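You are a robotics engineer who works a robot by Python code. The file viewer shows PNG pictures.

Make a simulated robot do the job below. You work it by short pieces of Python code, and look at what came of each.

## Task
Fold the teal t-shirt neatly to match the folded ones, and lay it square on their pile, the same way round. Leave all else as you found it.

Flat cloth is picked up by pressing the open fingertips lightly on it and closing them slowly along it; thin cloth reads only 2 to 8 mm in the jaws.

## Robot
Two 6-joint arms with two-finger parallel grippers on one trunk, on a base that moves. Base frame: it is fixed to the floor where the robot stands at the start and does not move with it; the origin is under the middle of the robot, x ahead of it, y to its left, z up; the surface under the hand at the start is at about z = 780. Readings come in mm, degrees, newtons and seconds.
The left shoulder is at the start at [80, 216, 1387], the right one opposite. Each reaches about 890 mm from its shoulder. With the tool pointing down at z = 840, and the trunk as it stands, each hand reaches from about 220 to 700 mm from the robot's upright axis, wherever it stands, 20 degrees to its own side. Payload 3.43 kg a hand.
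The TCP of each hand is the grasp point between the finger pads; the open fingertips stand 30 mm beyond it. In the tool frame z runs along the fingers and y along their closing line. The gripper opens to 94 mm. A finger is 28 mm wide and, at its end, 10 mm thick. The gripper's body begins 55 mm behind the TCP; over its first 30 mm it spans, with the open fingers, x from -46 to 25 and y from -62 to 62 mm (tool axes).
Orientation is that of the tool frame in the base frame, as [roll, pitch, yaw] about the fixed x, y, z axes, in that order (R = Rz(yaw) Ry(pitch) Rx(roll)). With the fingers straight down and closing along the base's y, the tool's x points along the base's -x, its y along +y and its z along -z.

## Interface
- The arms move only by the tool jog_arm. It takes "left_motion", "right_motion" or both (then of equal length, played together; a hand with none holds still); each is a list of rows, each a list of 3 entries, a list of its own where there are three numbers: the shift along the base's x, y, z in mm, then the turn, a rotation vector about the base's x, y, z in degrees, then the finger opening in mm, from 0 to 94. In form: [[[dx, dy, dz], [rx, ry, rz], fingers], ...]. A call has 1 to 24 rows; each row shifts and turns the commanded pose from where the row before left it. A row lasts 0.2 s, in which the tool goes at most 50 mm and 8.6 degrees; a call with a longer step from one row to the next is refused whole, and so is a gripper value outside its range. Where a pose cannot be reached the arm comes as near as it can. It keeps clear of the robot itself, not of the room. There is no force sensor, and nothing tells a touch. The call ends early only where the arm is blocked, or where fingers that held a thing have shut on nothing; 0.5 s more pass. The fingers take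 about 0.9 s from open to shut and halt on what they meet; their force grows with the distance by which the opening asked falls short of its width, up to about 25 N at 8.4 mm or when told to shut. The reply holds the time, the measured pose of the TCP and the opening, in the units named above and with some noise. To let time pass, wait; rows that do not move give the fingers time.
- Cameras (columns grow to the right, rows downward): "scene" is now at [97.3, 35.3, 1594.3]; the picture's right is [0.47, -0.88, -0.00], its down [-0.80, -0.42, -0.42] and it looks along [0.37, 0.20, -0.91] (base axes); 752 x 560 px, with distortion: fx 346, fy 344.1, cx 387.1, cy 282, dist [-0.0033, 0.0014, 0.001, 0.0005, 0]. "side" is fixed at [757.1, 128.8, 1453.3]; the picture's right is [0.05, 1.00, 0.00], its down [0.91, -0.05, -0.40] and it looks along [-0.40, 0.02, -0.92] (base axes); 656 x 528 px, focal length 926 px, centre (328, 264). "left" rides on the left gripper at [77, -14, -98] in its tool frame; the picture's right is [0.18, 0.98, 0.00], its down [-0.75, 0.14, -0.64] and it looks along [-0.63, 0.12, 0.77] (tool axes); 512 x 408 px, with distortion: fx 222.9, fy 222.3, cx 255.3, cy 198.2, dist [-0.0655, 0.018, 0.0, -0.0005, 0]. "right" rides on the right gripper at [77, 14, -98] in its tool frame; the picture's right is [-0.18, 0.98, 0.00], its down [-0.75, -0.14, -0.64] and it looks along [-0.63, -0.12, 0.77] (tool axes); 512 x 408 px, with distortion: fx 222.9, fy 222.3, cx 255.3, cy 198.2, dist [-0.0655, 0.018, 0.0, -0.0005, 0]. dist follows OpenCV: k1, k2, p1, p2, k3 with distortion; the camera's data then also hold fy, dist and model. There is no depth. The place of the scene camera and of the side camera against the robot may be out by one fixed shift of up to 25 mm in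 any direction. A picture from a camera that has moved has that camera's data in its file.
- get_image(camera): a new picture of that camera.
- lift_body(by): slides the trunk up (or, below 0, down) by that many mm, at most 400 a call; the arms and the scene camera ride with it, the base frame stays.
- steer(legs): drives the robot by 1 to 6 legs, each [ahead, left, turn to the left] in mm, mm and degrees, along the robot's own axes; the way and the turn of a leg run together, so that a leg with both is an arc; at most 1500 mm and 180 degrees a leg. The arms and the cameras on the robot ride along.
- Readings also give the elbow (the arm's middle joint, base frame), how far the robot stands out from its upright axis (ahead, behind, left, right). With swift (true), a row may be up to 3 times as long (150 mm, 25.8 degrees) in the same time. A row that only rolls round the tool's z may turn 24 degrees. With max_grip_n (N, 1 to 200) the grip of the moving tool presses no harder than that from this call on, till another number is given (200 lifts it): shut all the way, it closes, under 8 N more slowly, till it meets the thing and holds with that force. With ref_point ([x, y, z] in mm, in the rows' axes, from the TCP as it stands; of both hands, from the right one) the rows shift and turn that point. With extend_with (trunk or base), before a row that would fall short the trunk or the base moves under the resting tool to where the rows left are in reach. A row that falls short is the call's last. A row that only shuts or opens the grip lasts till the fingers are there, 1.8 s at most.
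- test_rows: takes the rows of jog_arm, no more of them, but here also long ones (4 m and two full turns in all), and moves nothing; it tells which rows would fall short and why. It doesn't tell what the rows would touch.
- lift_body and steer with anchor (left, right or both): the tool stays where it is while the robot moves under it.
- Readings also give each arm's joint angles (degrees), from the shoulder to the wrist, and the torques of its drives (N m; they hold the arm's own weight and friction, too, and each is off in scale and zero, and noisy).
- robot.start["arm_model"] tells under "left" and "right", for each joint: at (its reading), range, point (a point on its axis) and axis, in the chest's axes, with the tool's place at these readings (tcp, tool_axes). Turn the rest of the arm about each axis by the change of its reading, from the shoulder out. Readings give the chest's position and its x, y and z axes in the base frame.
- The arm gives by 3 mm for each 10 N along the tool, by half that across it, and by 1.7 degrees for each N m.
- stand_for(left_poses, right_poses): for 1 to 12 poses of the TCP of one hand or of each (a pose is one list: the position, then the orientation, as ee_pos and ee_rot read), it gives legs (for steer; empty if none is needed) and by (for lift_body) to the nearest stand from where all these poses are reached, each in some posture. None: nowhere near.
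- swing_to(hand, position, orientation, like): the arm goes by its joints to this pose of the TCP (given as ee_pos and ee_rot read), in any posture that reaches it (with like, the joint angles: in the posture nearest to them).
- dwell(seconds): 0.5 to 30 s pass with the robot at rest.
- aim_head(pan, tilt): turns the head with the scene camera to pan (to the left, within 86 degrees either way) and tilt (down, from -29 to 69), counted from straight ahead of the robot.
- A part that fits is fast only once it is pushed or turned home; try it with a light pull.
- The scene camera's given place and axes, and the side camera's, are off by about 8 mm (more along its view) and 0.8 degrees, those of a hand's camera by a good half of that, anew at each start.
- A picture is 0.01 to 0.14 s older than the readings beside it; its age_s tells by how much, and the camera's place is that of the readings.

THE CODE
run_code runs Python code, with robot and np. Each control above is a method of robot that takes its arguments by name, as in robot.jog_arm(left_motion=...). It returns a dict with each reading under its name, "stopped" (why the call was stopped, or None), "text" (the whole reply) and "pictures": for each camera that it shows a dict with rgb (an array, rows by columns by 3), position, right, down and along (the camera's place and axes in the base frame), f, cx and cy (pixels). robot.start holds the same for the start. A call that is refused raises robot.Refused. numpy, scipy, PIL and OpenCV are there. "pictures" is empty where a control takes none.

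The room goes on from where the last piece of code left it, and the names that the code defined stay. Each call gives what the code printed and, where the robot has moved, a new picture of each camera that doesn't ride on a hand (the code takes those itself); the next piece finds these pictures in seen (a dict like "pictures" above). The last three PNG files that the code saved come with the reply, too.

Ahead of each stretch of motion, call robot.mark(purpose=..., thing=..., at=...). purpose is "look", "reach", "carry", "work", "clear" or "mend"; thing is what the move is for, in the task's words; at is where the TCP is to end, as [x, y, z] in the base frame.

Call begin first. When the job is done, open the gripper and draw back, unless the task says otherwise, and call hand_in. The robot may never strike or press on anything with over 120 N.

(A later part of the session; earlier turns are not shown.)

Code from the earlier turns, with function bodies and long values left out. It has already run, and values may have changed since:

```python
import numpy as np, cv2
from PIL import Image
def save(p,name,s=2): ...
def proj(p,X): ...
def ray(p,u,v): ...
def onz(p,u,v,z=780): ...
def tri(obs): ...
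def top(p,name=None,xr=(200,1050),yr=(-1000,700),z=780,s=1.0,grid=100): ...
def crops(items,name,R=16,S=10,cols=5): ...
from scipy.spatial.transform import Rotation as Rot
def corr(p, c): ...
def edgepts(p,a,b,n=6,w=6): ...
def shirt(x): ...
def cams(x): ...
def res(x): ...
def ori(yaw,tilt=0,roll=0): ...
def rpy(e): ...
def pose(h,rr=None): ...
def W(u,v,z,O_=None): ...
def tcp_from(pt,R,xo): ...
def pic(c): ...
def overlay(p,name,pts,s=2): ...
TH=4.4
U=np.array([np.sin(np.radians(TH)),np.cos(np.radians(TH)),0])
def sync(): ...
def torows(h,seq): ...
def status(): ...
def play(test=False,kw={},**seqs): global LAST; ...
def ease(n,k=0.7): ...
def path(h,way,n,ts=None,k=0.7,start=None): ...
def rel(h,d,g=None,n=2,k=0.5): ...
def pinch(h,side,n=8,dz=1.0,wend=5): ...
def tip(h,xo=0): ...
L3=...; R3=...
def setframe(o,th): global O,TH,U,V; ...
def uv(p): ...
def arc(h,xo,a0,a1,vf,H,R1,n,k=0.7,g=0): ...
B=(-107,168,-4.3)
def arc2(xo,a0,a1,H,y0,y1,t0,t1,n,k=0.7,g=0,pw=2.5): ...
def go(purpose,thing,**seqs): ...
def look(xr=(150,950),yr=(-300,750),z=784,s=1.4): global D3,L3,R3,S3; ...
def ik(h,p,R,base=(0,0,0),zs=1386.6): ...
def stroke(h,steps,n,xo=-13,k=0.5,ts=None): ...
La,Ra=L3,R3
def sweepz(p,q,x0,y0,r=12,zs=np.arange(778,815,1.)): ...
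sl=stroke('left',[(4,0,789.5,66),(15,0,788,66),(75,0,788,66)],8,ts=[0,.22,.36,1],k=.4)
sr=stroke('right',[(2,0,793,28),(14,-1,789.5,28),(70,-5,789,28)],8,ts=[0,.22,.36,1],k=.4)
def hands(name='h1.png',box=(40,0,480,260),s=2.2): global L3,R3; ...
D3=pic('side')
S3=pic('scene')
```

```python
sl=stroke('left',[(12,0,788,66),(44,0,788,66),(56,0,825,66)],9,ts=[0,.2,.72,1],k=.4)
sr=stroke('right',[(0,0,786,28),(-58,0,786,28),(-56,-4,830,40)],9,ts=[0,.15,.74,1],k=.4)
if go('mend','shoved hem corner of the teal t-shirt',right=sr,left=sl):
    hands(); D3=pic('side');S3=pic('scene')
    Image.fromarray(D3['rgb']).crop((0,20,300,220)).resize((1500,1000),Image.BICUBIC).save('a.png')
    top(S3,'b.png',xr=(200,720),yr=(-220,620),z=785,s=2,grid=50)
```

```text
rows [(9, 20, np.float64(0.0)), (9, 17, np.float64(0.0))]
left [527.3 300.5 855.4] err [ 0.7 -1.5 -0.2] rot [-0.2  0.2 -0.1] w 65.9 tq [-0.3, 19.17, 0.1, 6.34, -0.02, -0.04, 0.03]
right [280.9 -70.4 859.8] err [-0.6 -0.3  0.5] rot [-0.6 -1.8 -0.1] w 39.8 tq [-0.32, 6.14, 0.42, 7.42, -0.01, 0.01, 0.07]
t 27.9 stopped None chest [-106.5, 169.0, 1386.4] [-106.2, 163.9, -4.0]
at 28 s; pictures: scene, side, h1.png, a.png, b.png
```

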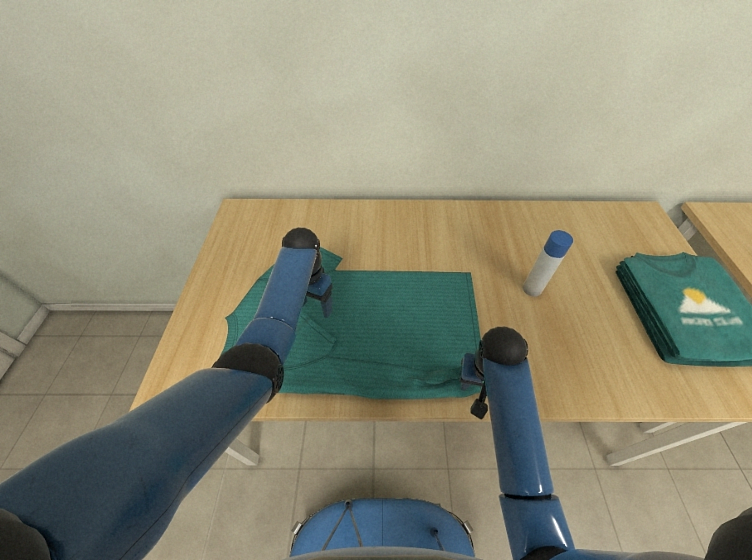

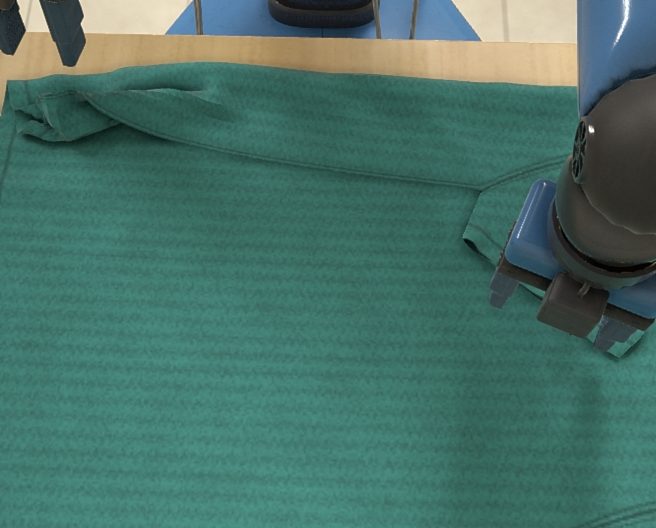

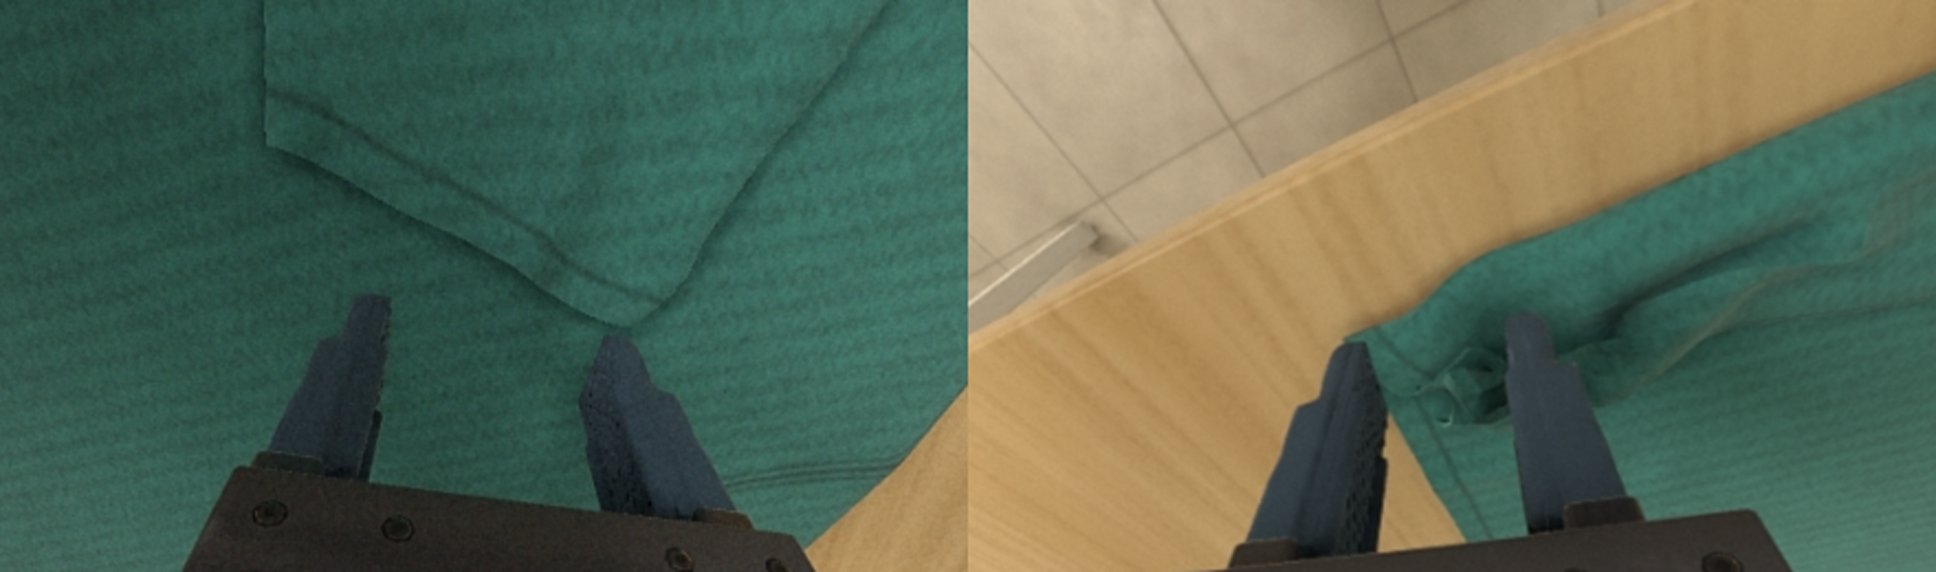

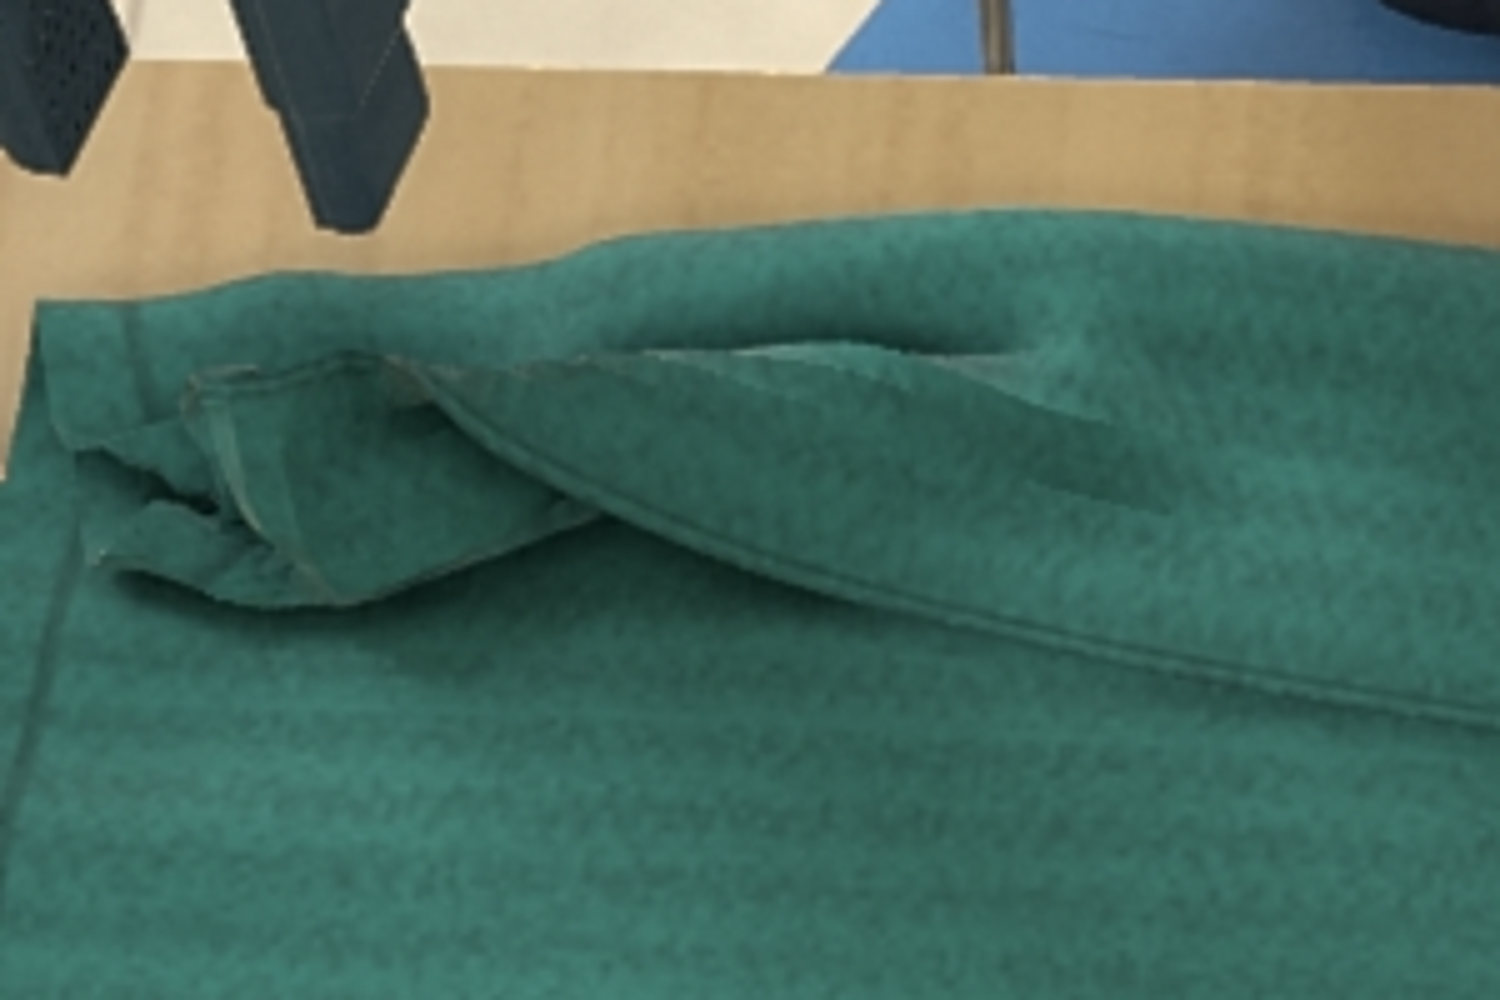

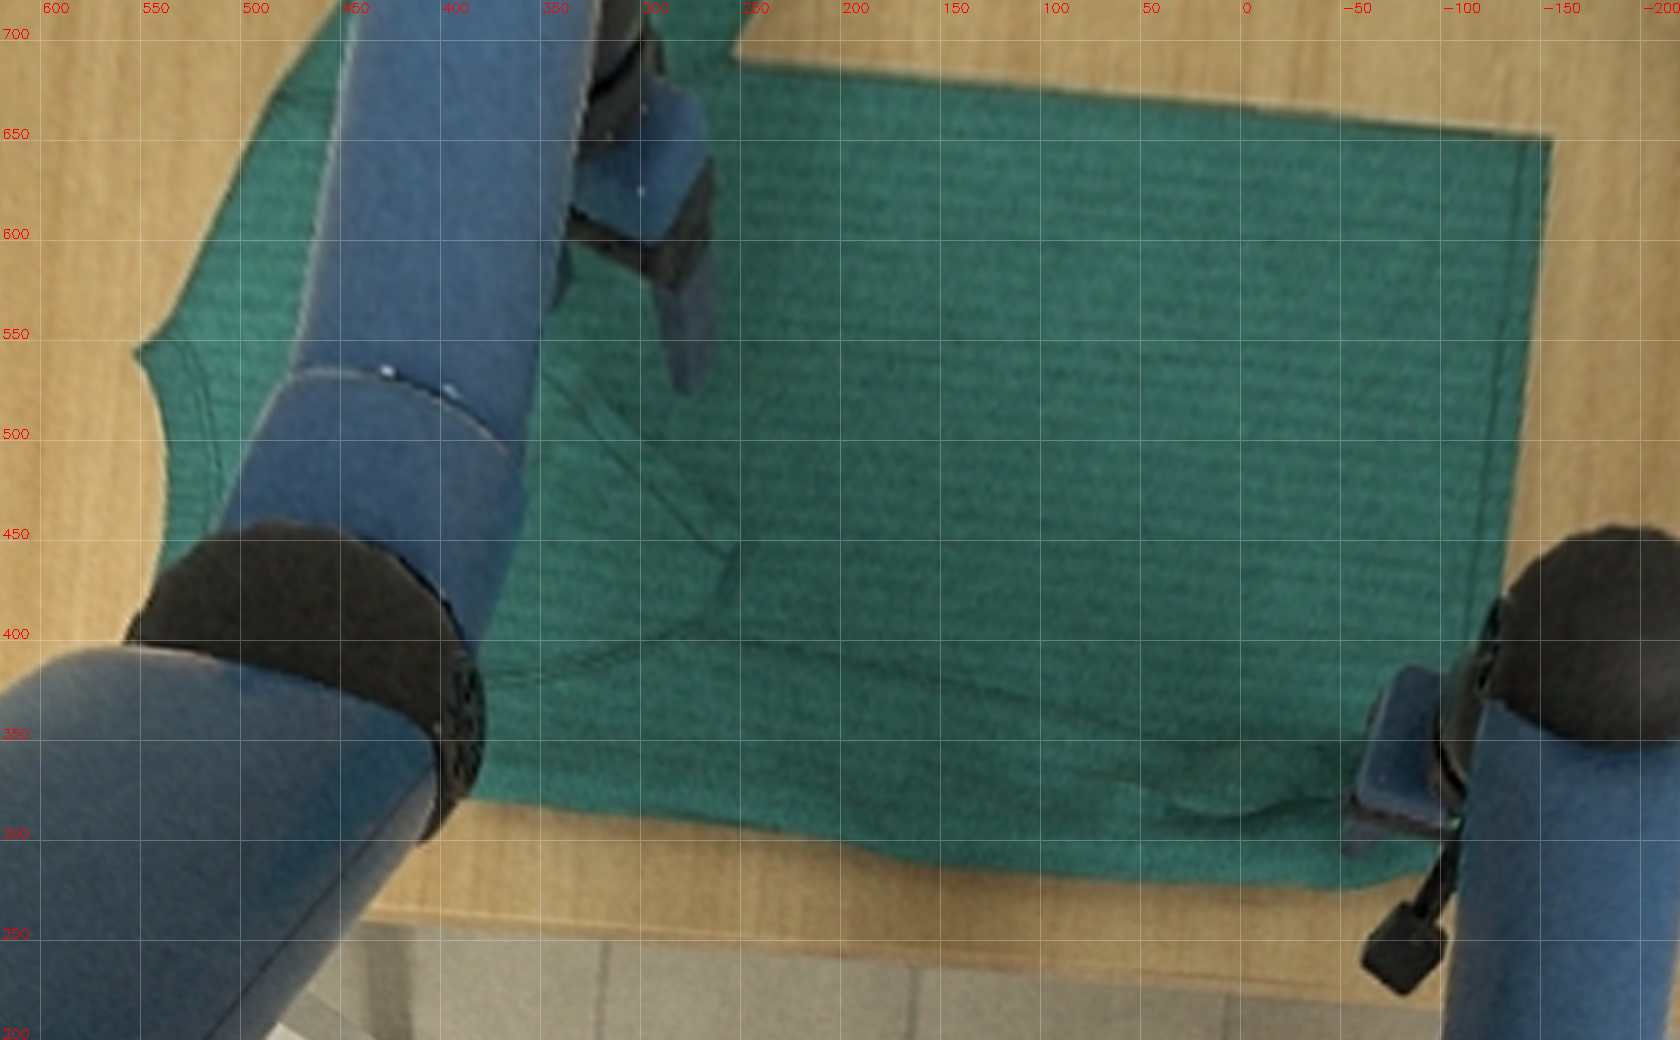

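```python
def zoom(p,box,s,name,grid=10):
    im=cv2.resize(np.ascontiguousarray(p['rgb'][box[1]:box[3],box[0]:box[2]]),None,fx=s,fy=s,interpolation=cv2.INTER_CUBIC)
    g=im.astype(float); lo,hi=np.percentile(g[...,1],[0.5,99]); im=np.clip((g-lo*0.6)/(hi-lo*0.6)*235,0,255).astype(np.uint8)
    for u in range(box[0],box[2]):
        if u%grid==0: c=int((u-box[0]+.5)*s); cv2.line(im,(c,0),(c,8),(255,0,0),1); cv2.putText(im,str(u),(c-12,20),0,0.4,(255,0,0),1)
    for v in range(box[1],box[3]):
        if v%grid==0: c=int((v-box[1]+.5)*s); cv2.line(im,(0,c),(8,c),(255,0,0),1); cv2.putText(im,str(v),(10,c+4),0,0.4,(255,0,0),1)
    Image.fromarray(im).save(name)
zoom(R3,(200,120,360,215),9,'a.png'); zoom(D3,(0,60,150,160),9,'b.png'); zoom(Ra,(175,70,330,160),9,'c.png')
```

```text
at 28 s; pictures: a.png, b.png, c.png
```

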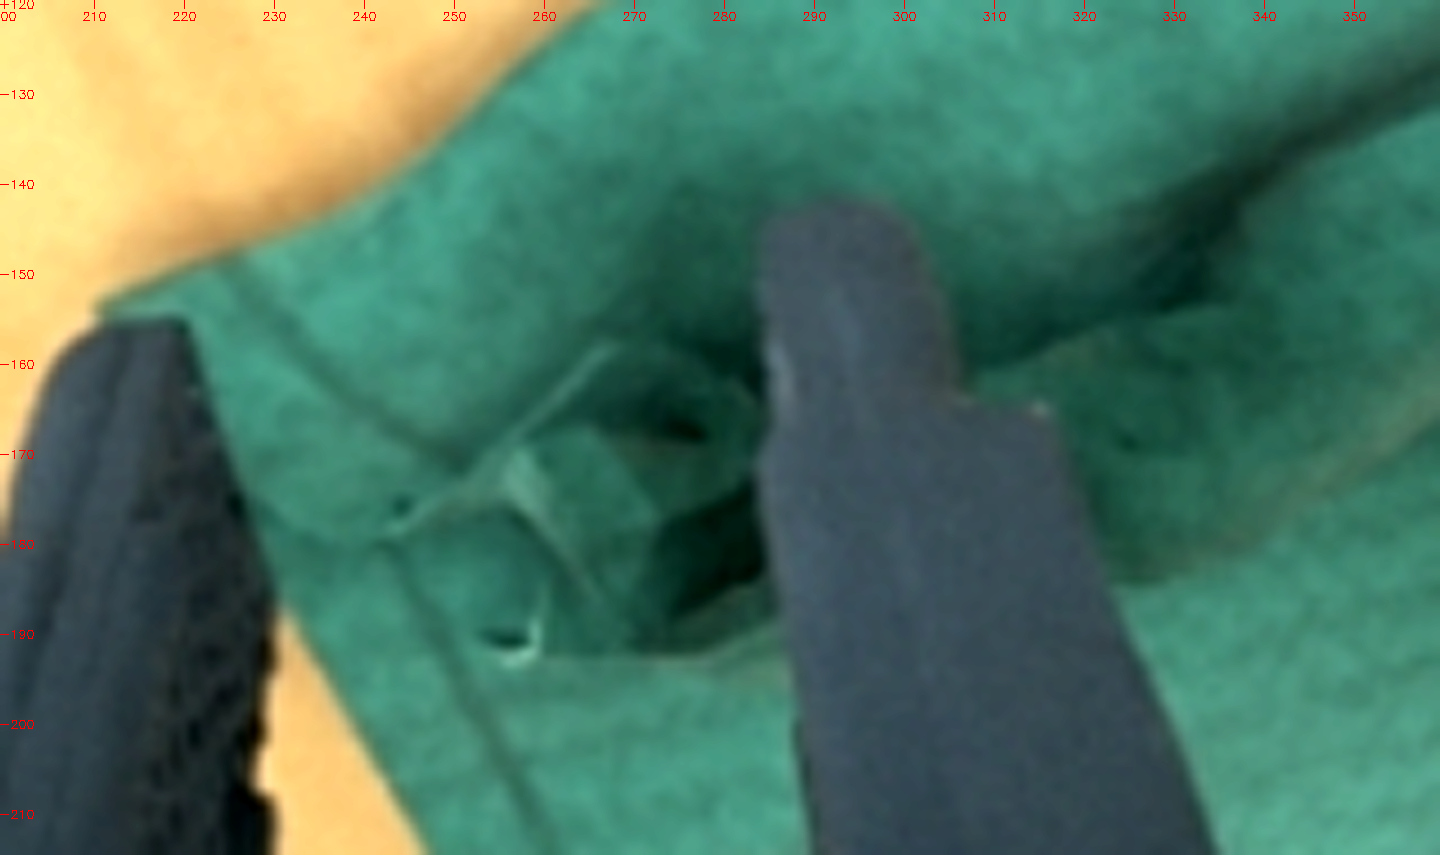

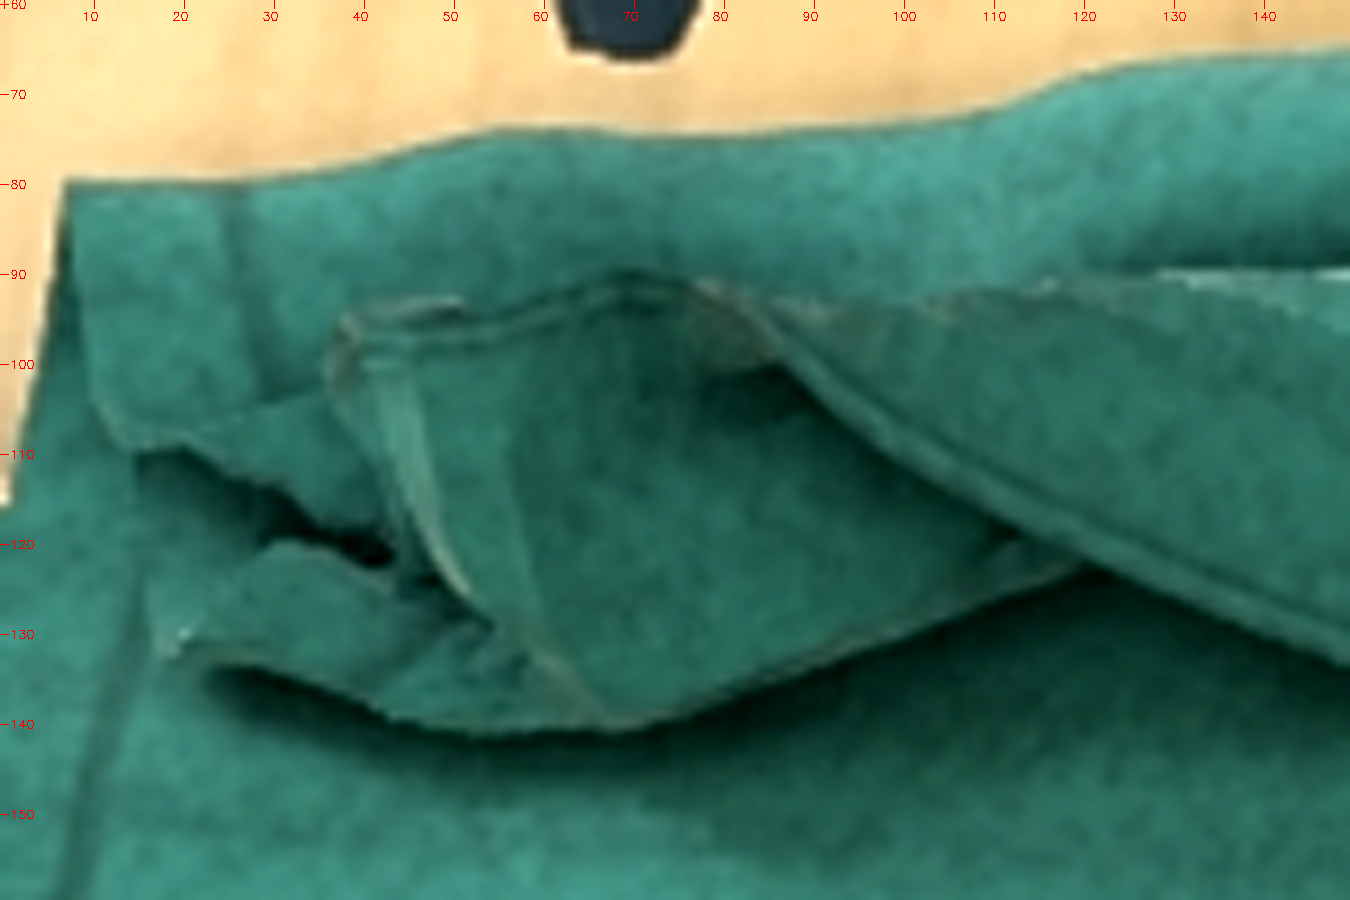

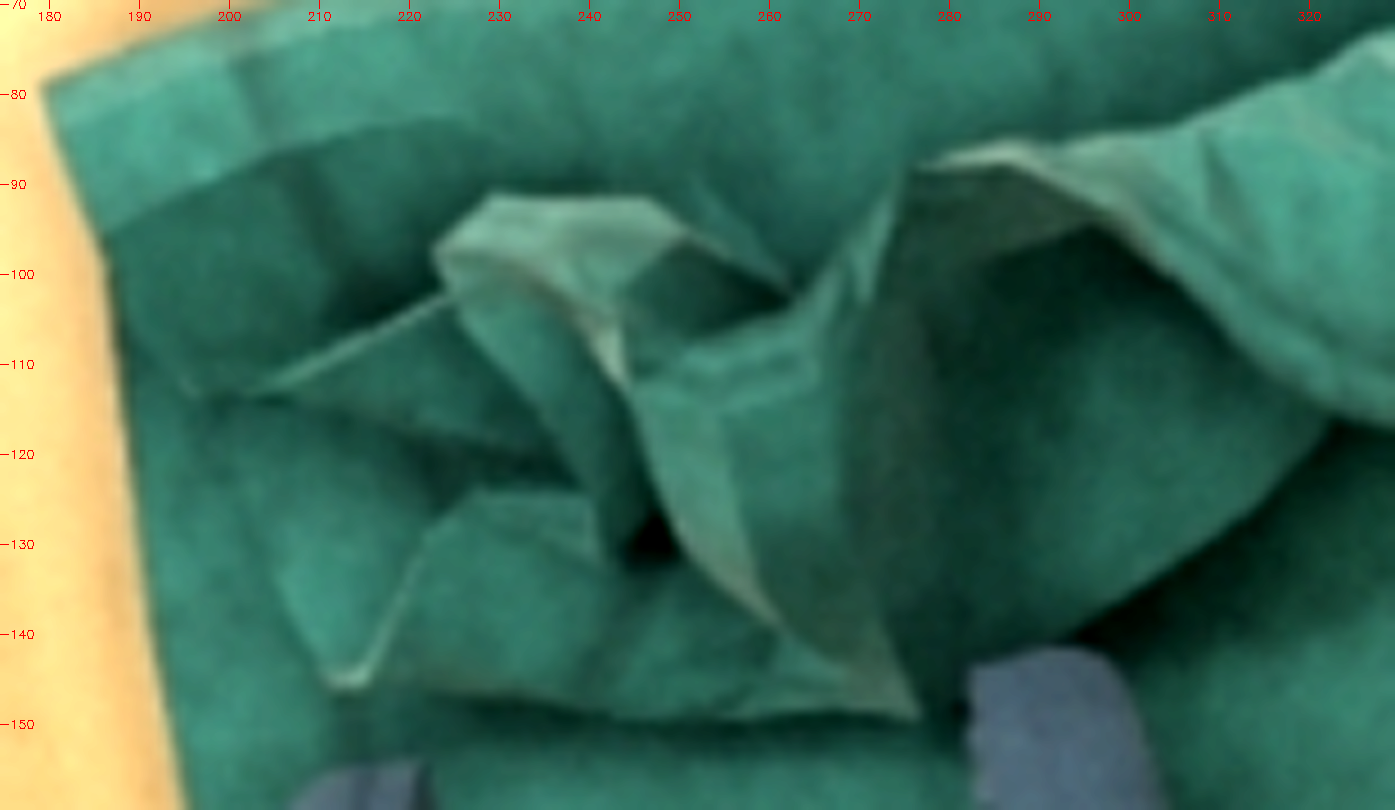

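```python
print(tri([(R3,256.5,170),(D3,37.5,97)]), onz(D3,70,90,812), onz(D3,68,140,788))
def ori2(yaw,tilt,ax=None):
    ax=U if ax is None else ax
    return Rot.from_rotvec(np.radians(tilt)*ax).as_matrix()@ori(yaw)
Rm=ori2(90-TH,-33); gm=np.array([319,-62,802.])
pre=tcp_from(gm-26*Rm[:,2],Rm,0)
sr=path('right',[(pre+[0,0,10],ori2(55,-22),30),(pre,Rm,26)],17,ts=[0,.68,1],k=.3)
print(ik('right',pre,Rm,B))
if go('mend','curled hem corner of the teal t-shirt',right=sr):
    R3=pic('right');D3=pic('side'); overlay(R3,'a.png',[gm,[311,-60,810],[343,-62,788]],3); zoom(D3,(0,20,200,170),7,'b.png')
```

```text
(array([308.3, -83.1, 797.3]), [array([-0.2,  0.1]), array([0.3, 0. ])]) [312.9 -53.1 812. ] [344.5 -59.  788. ]
{'D': 427, 'yaw': 5, 'wp': 61, 'j5': -4, 'j7': -83, 'E': array([-142.,  -55., 1036.]), 'W': array([ 177.,  -49., 1021.]), 'ok': True}
rows [(17, 2, np.float64(7.4))]
left [527.3 300.6 855.2] err [ 0.7 -1.4 -0.4] rot [-0.2  0.2 -0.1] w 65.9 tq [-0.08, 18.8, 0.24, 6.63, -0.01, 0.0, 0.02]
right [288.1 -59.1 848.9] err [-0.5  0.  -0.1] rot [ 1.3 -0.   1. ] w 27.7 tq [-0.23, 2.46, 0.17, 8.18, 0.07, 0.63, 0.04]
t 31.7 stopped None chest [-106.5, 169.0, 1386.4] [-106.2, 163.9, -4.0]
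at 32 s; pictures: scene, side, a.png, b.png
```

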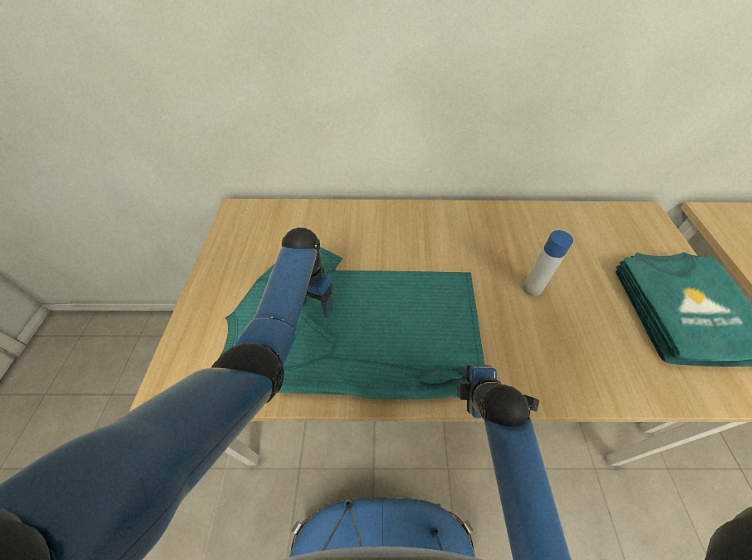

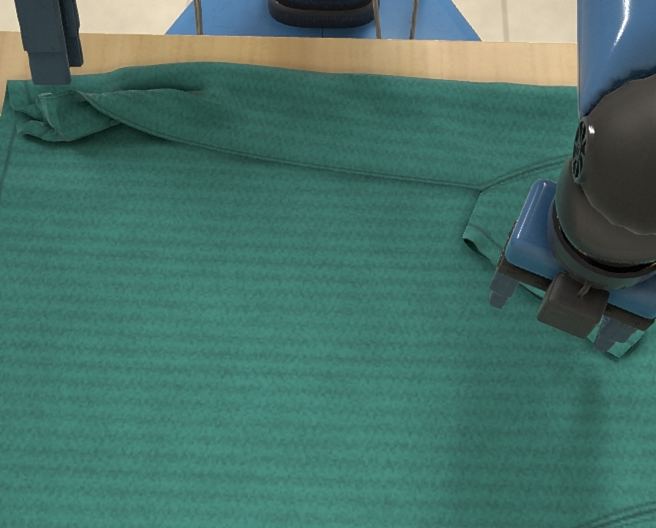

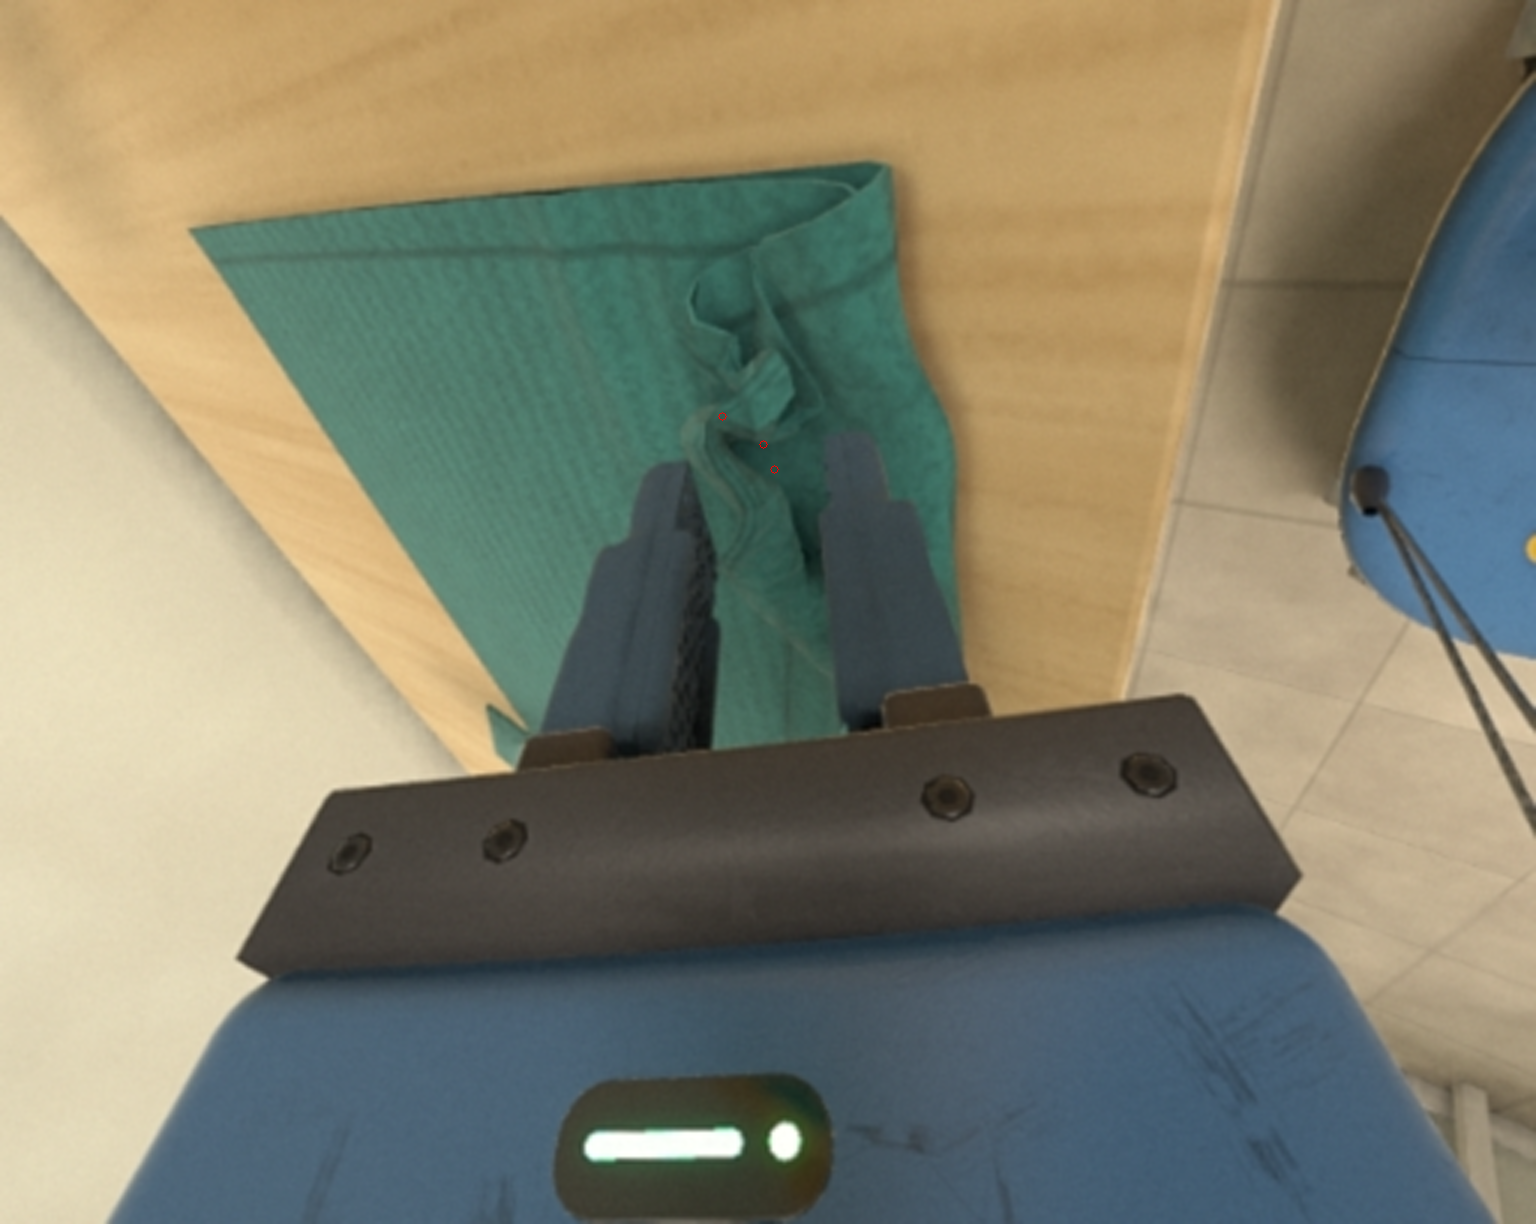

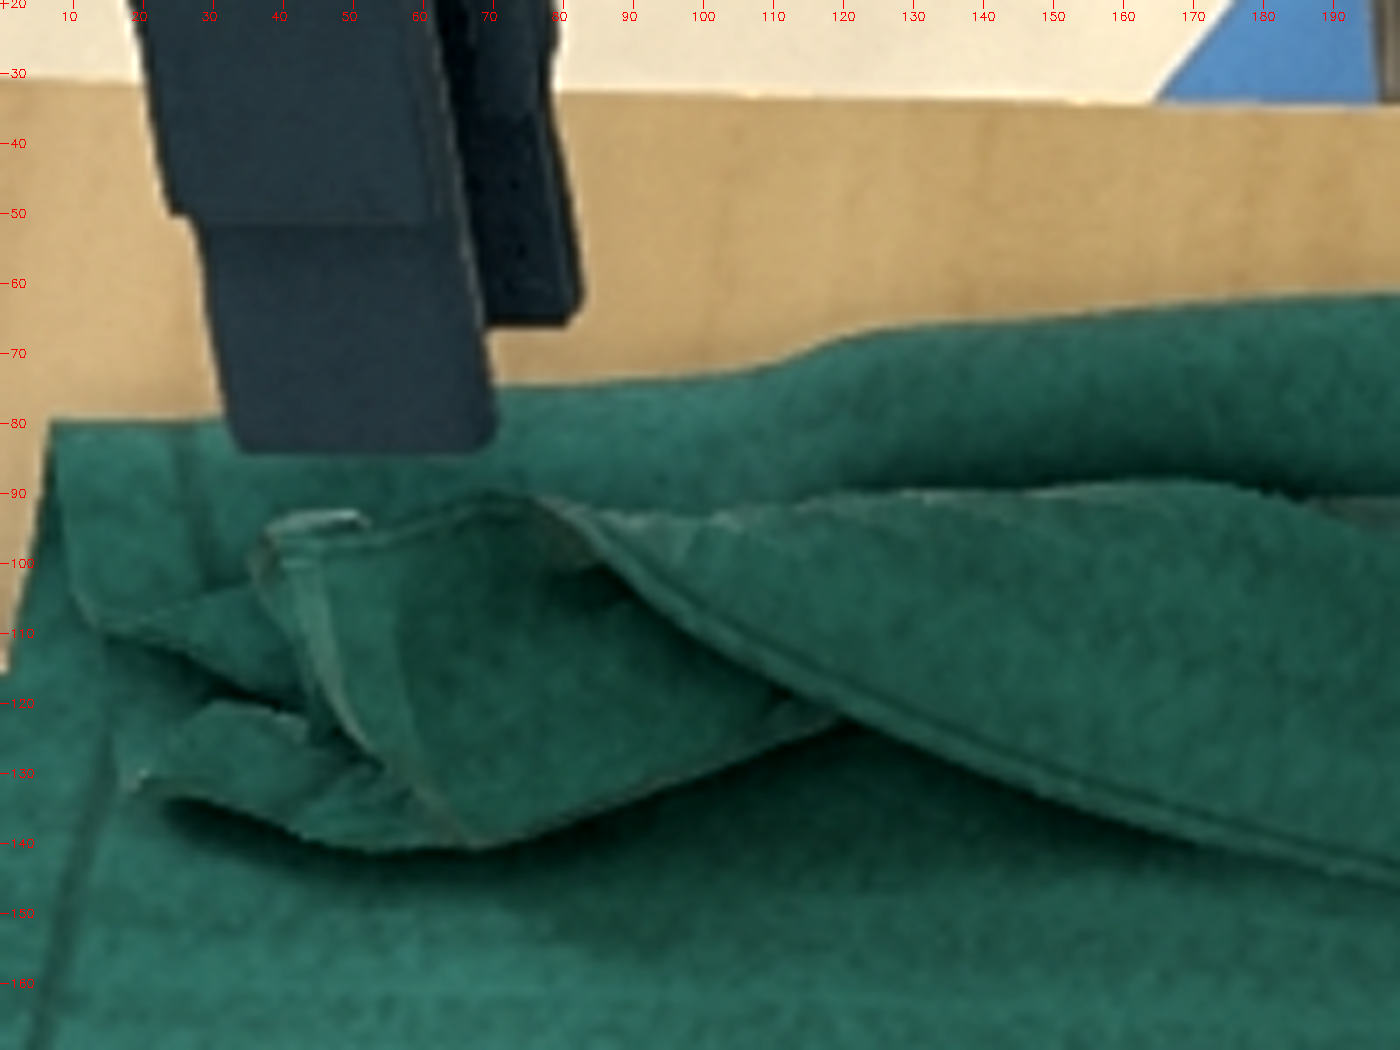

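```python
zoom(R3,(200,70,310,200),9,'a.png')
for a,b in [((228,143),(70,90.5)),((258,117),(38,97)),((240,134),(50,96)),((248,172),(100,110)),((240,190),(125,123))]:
    print(tri([(R3,*a),(D3,*b)]))
print(tip('right'))
```

```text
(array([322.8, -62.5, 817.4]), [array([10.3, 14.3]), array([-14.4,   6.9])])
(array([309.8, -83.4, 798.9]), [array([0.9, 1.3]), array([-1.2,  0.5])])
(array([318.7, -73.2, 810.3]), [array([3.9, 5.3]), array([-5.2,  2.5])])
(array([330.2, -34.3, 803.4]), [array([3.2, 4.5]), array([-4.9,  3.4])])
(array([345.4, -13.3, 806. ]), [array([3. , 4.3]), array([-4.9,  3.8])])
[304.9 -60.7 823.8]
at 32 s; pictures: a.png
```

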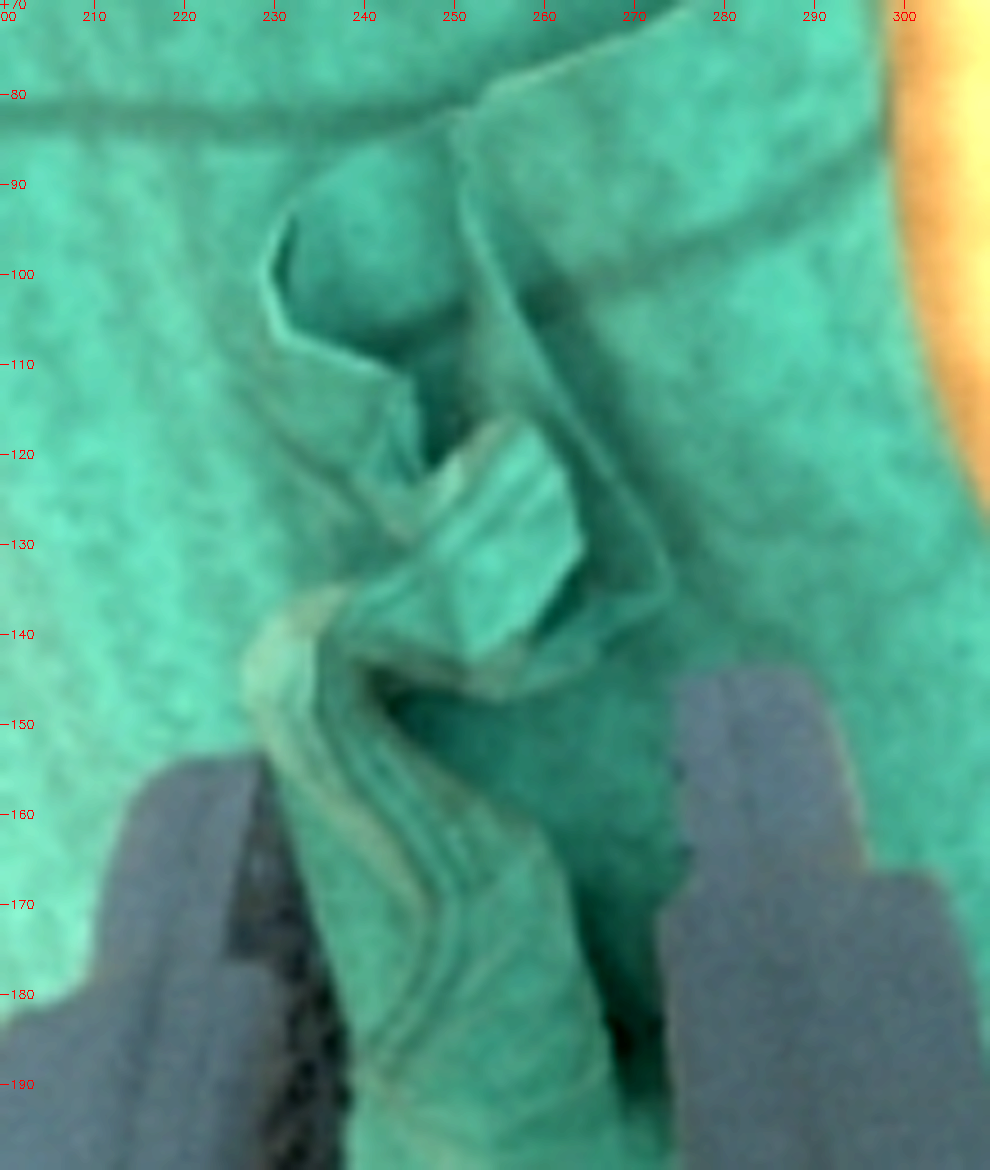

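```python
gm=np.array([320,-56,803.]); pg=tcp_from(gm,Rm,0)
sr=path('right',[(pg,Rm,26)],3,k=.5)+[(pg,Rm,13),(pg,Rm,0),(pg,Rm,0)]
go('mend','curled hem corner of the teal t-shirt',right=sr)
R3=pic('right'); overlay(R3,'a.png',[],3)
```

```text
rows [(6, 11, np.float64(0.0))]
left [527.3 300.6 855.2] err [ 0.7 -1.4 -0.4] rot [-0.2  0.2 -0.1] w 65.9 tq [-0.06, 18.89, 0.21, 6.38, -0.04, -0.01, 0.03]
right [303.5 -54.4 828.7] err [-0.2  0.1  0.5] rot [1.5 0.1 0.9] w 4.3 tq [-0.02, 3.92, 0.55, 8.17, 0.04, 0.46, 0.05]
t 38.7 stopped None chest [-106.5, 169.0, 1386.4] [-106.2, 163.9, -4.0]
at 39 s; pictures: scene, side, a.png
```

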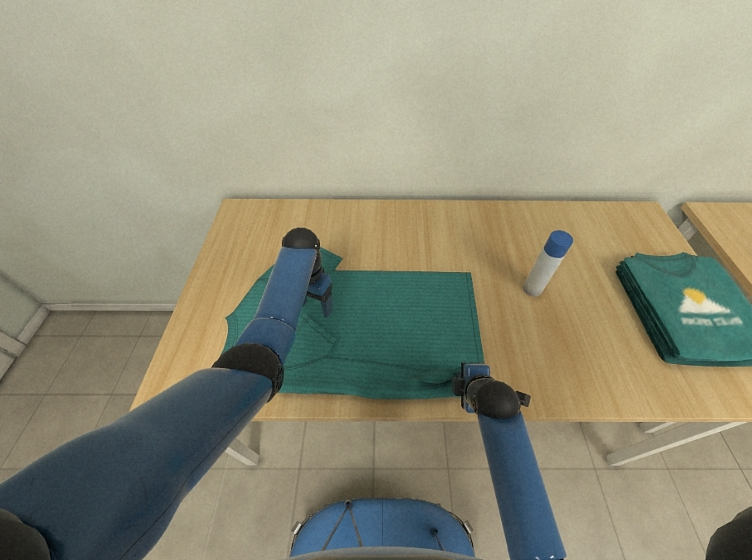

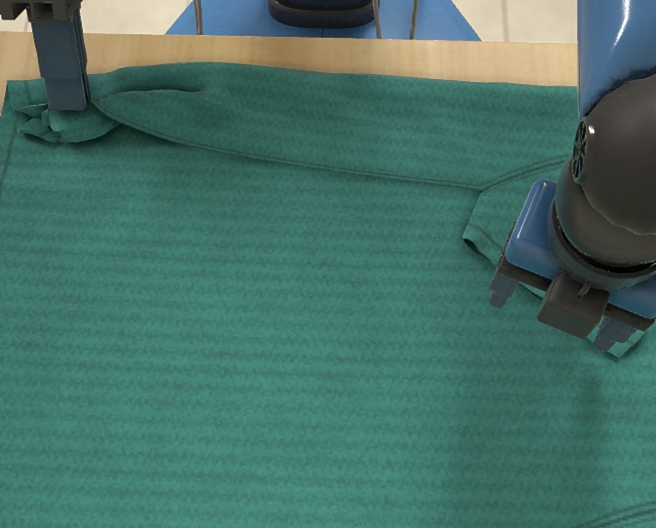

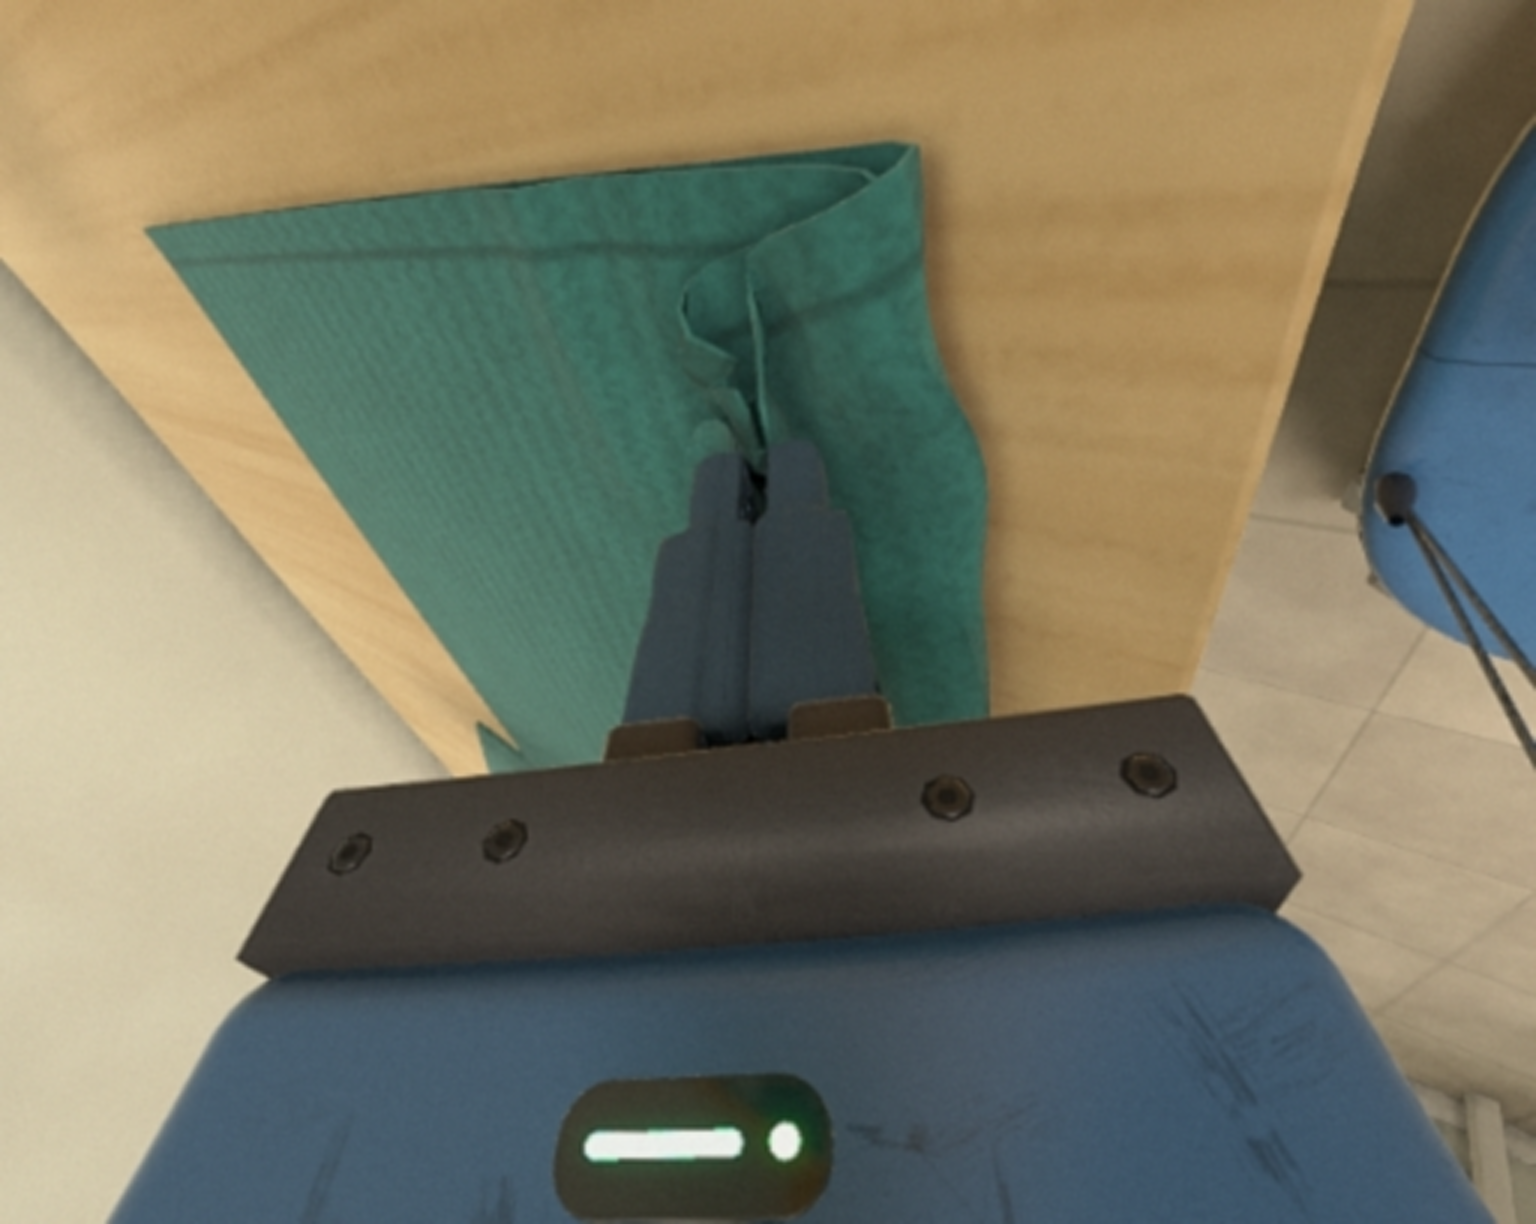

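```python
def wp(pt,R,g,xo=0): return (tcp_from(np.array(pt,float),R,xo),R,g)
sr=path('right',[wp([330,-64,838],ori2(90-TH,-10),0),wp([358,-73,811],ori2(90-TH,20),0)],9,ts=[0,.5,1],k=.4)
print([ik('right',p,R,B)['wp'] for p,R,g in sr])
if go('mend','curled hem corner of the teal t-shirt',right=sr):
    R3=pic('right'); overlay(R3,'a.png',[],3)
```

```text
[65, 74, 83, 91, 99, 106, 110, 111, 111]
rows [(9, 14, np.float64(7.9))]
left [527.7 300.6 854.8] err [ 1.1 -1.4 -0.8] rot [-0.2  0.2 -0.1] w 65.9 tq [0.1, 19.14, 0.16, 6.23, 0.03, 0.02, -0.01]
right [368.4 -73.9 839.2] err [0.2 0.1 0. ] rot [ 1.9  0.2 -0.7] w 3.1 tq [0.04, 13.57, 0.57, 6.98, 0.06, -0.52, 0.15]
t 41.0 stopped None chest [-105.8, 169.0, 1386.4] [-106.2, 163.9, -4.0]
at 41 s; pictures: scene, side, a.png
```

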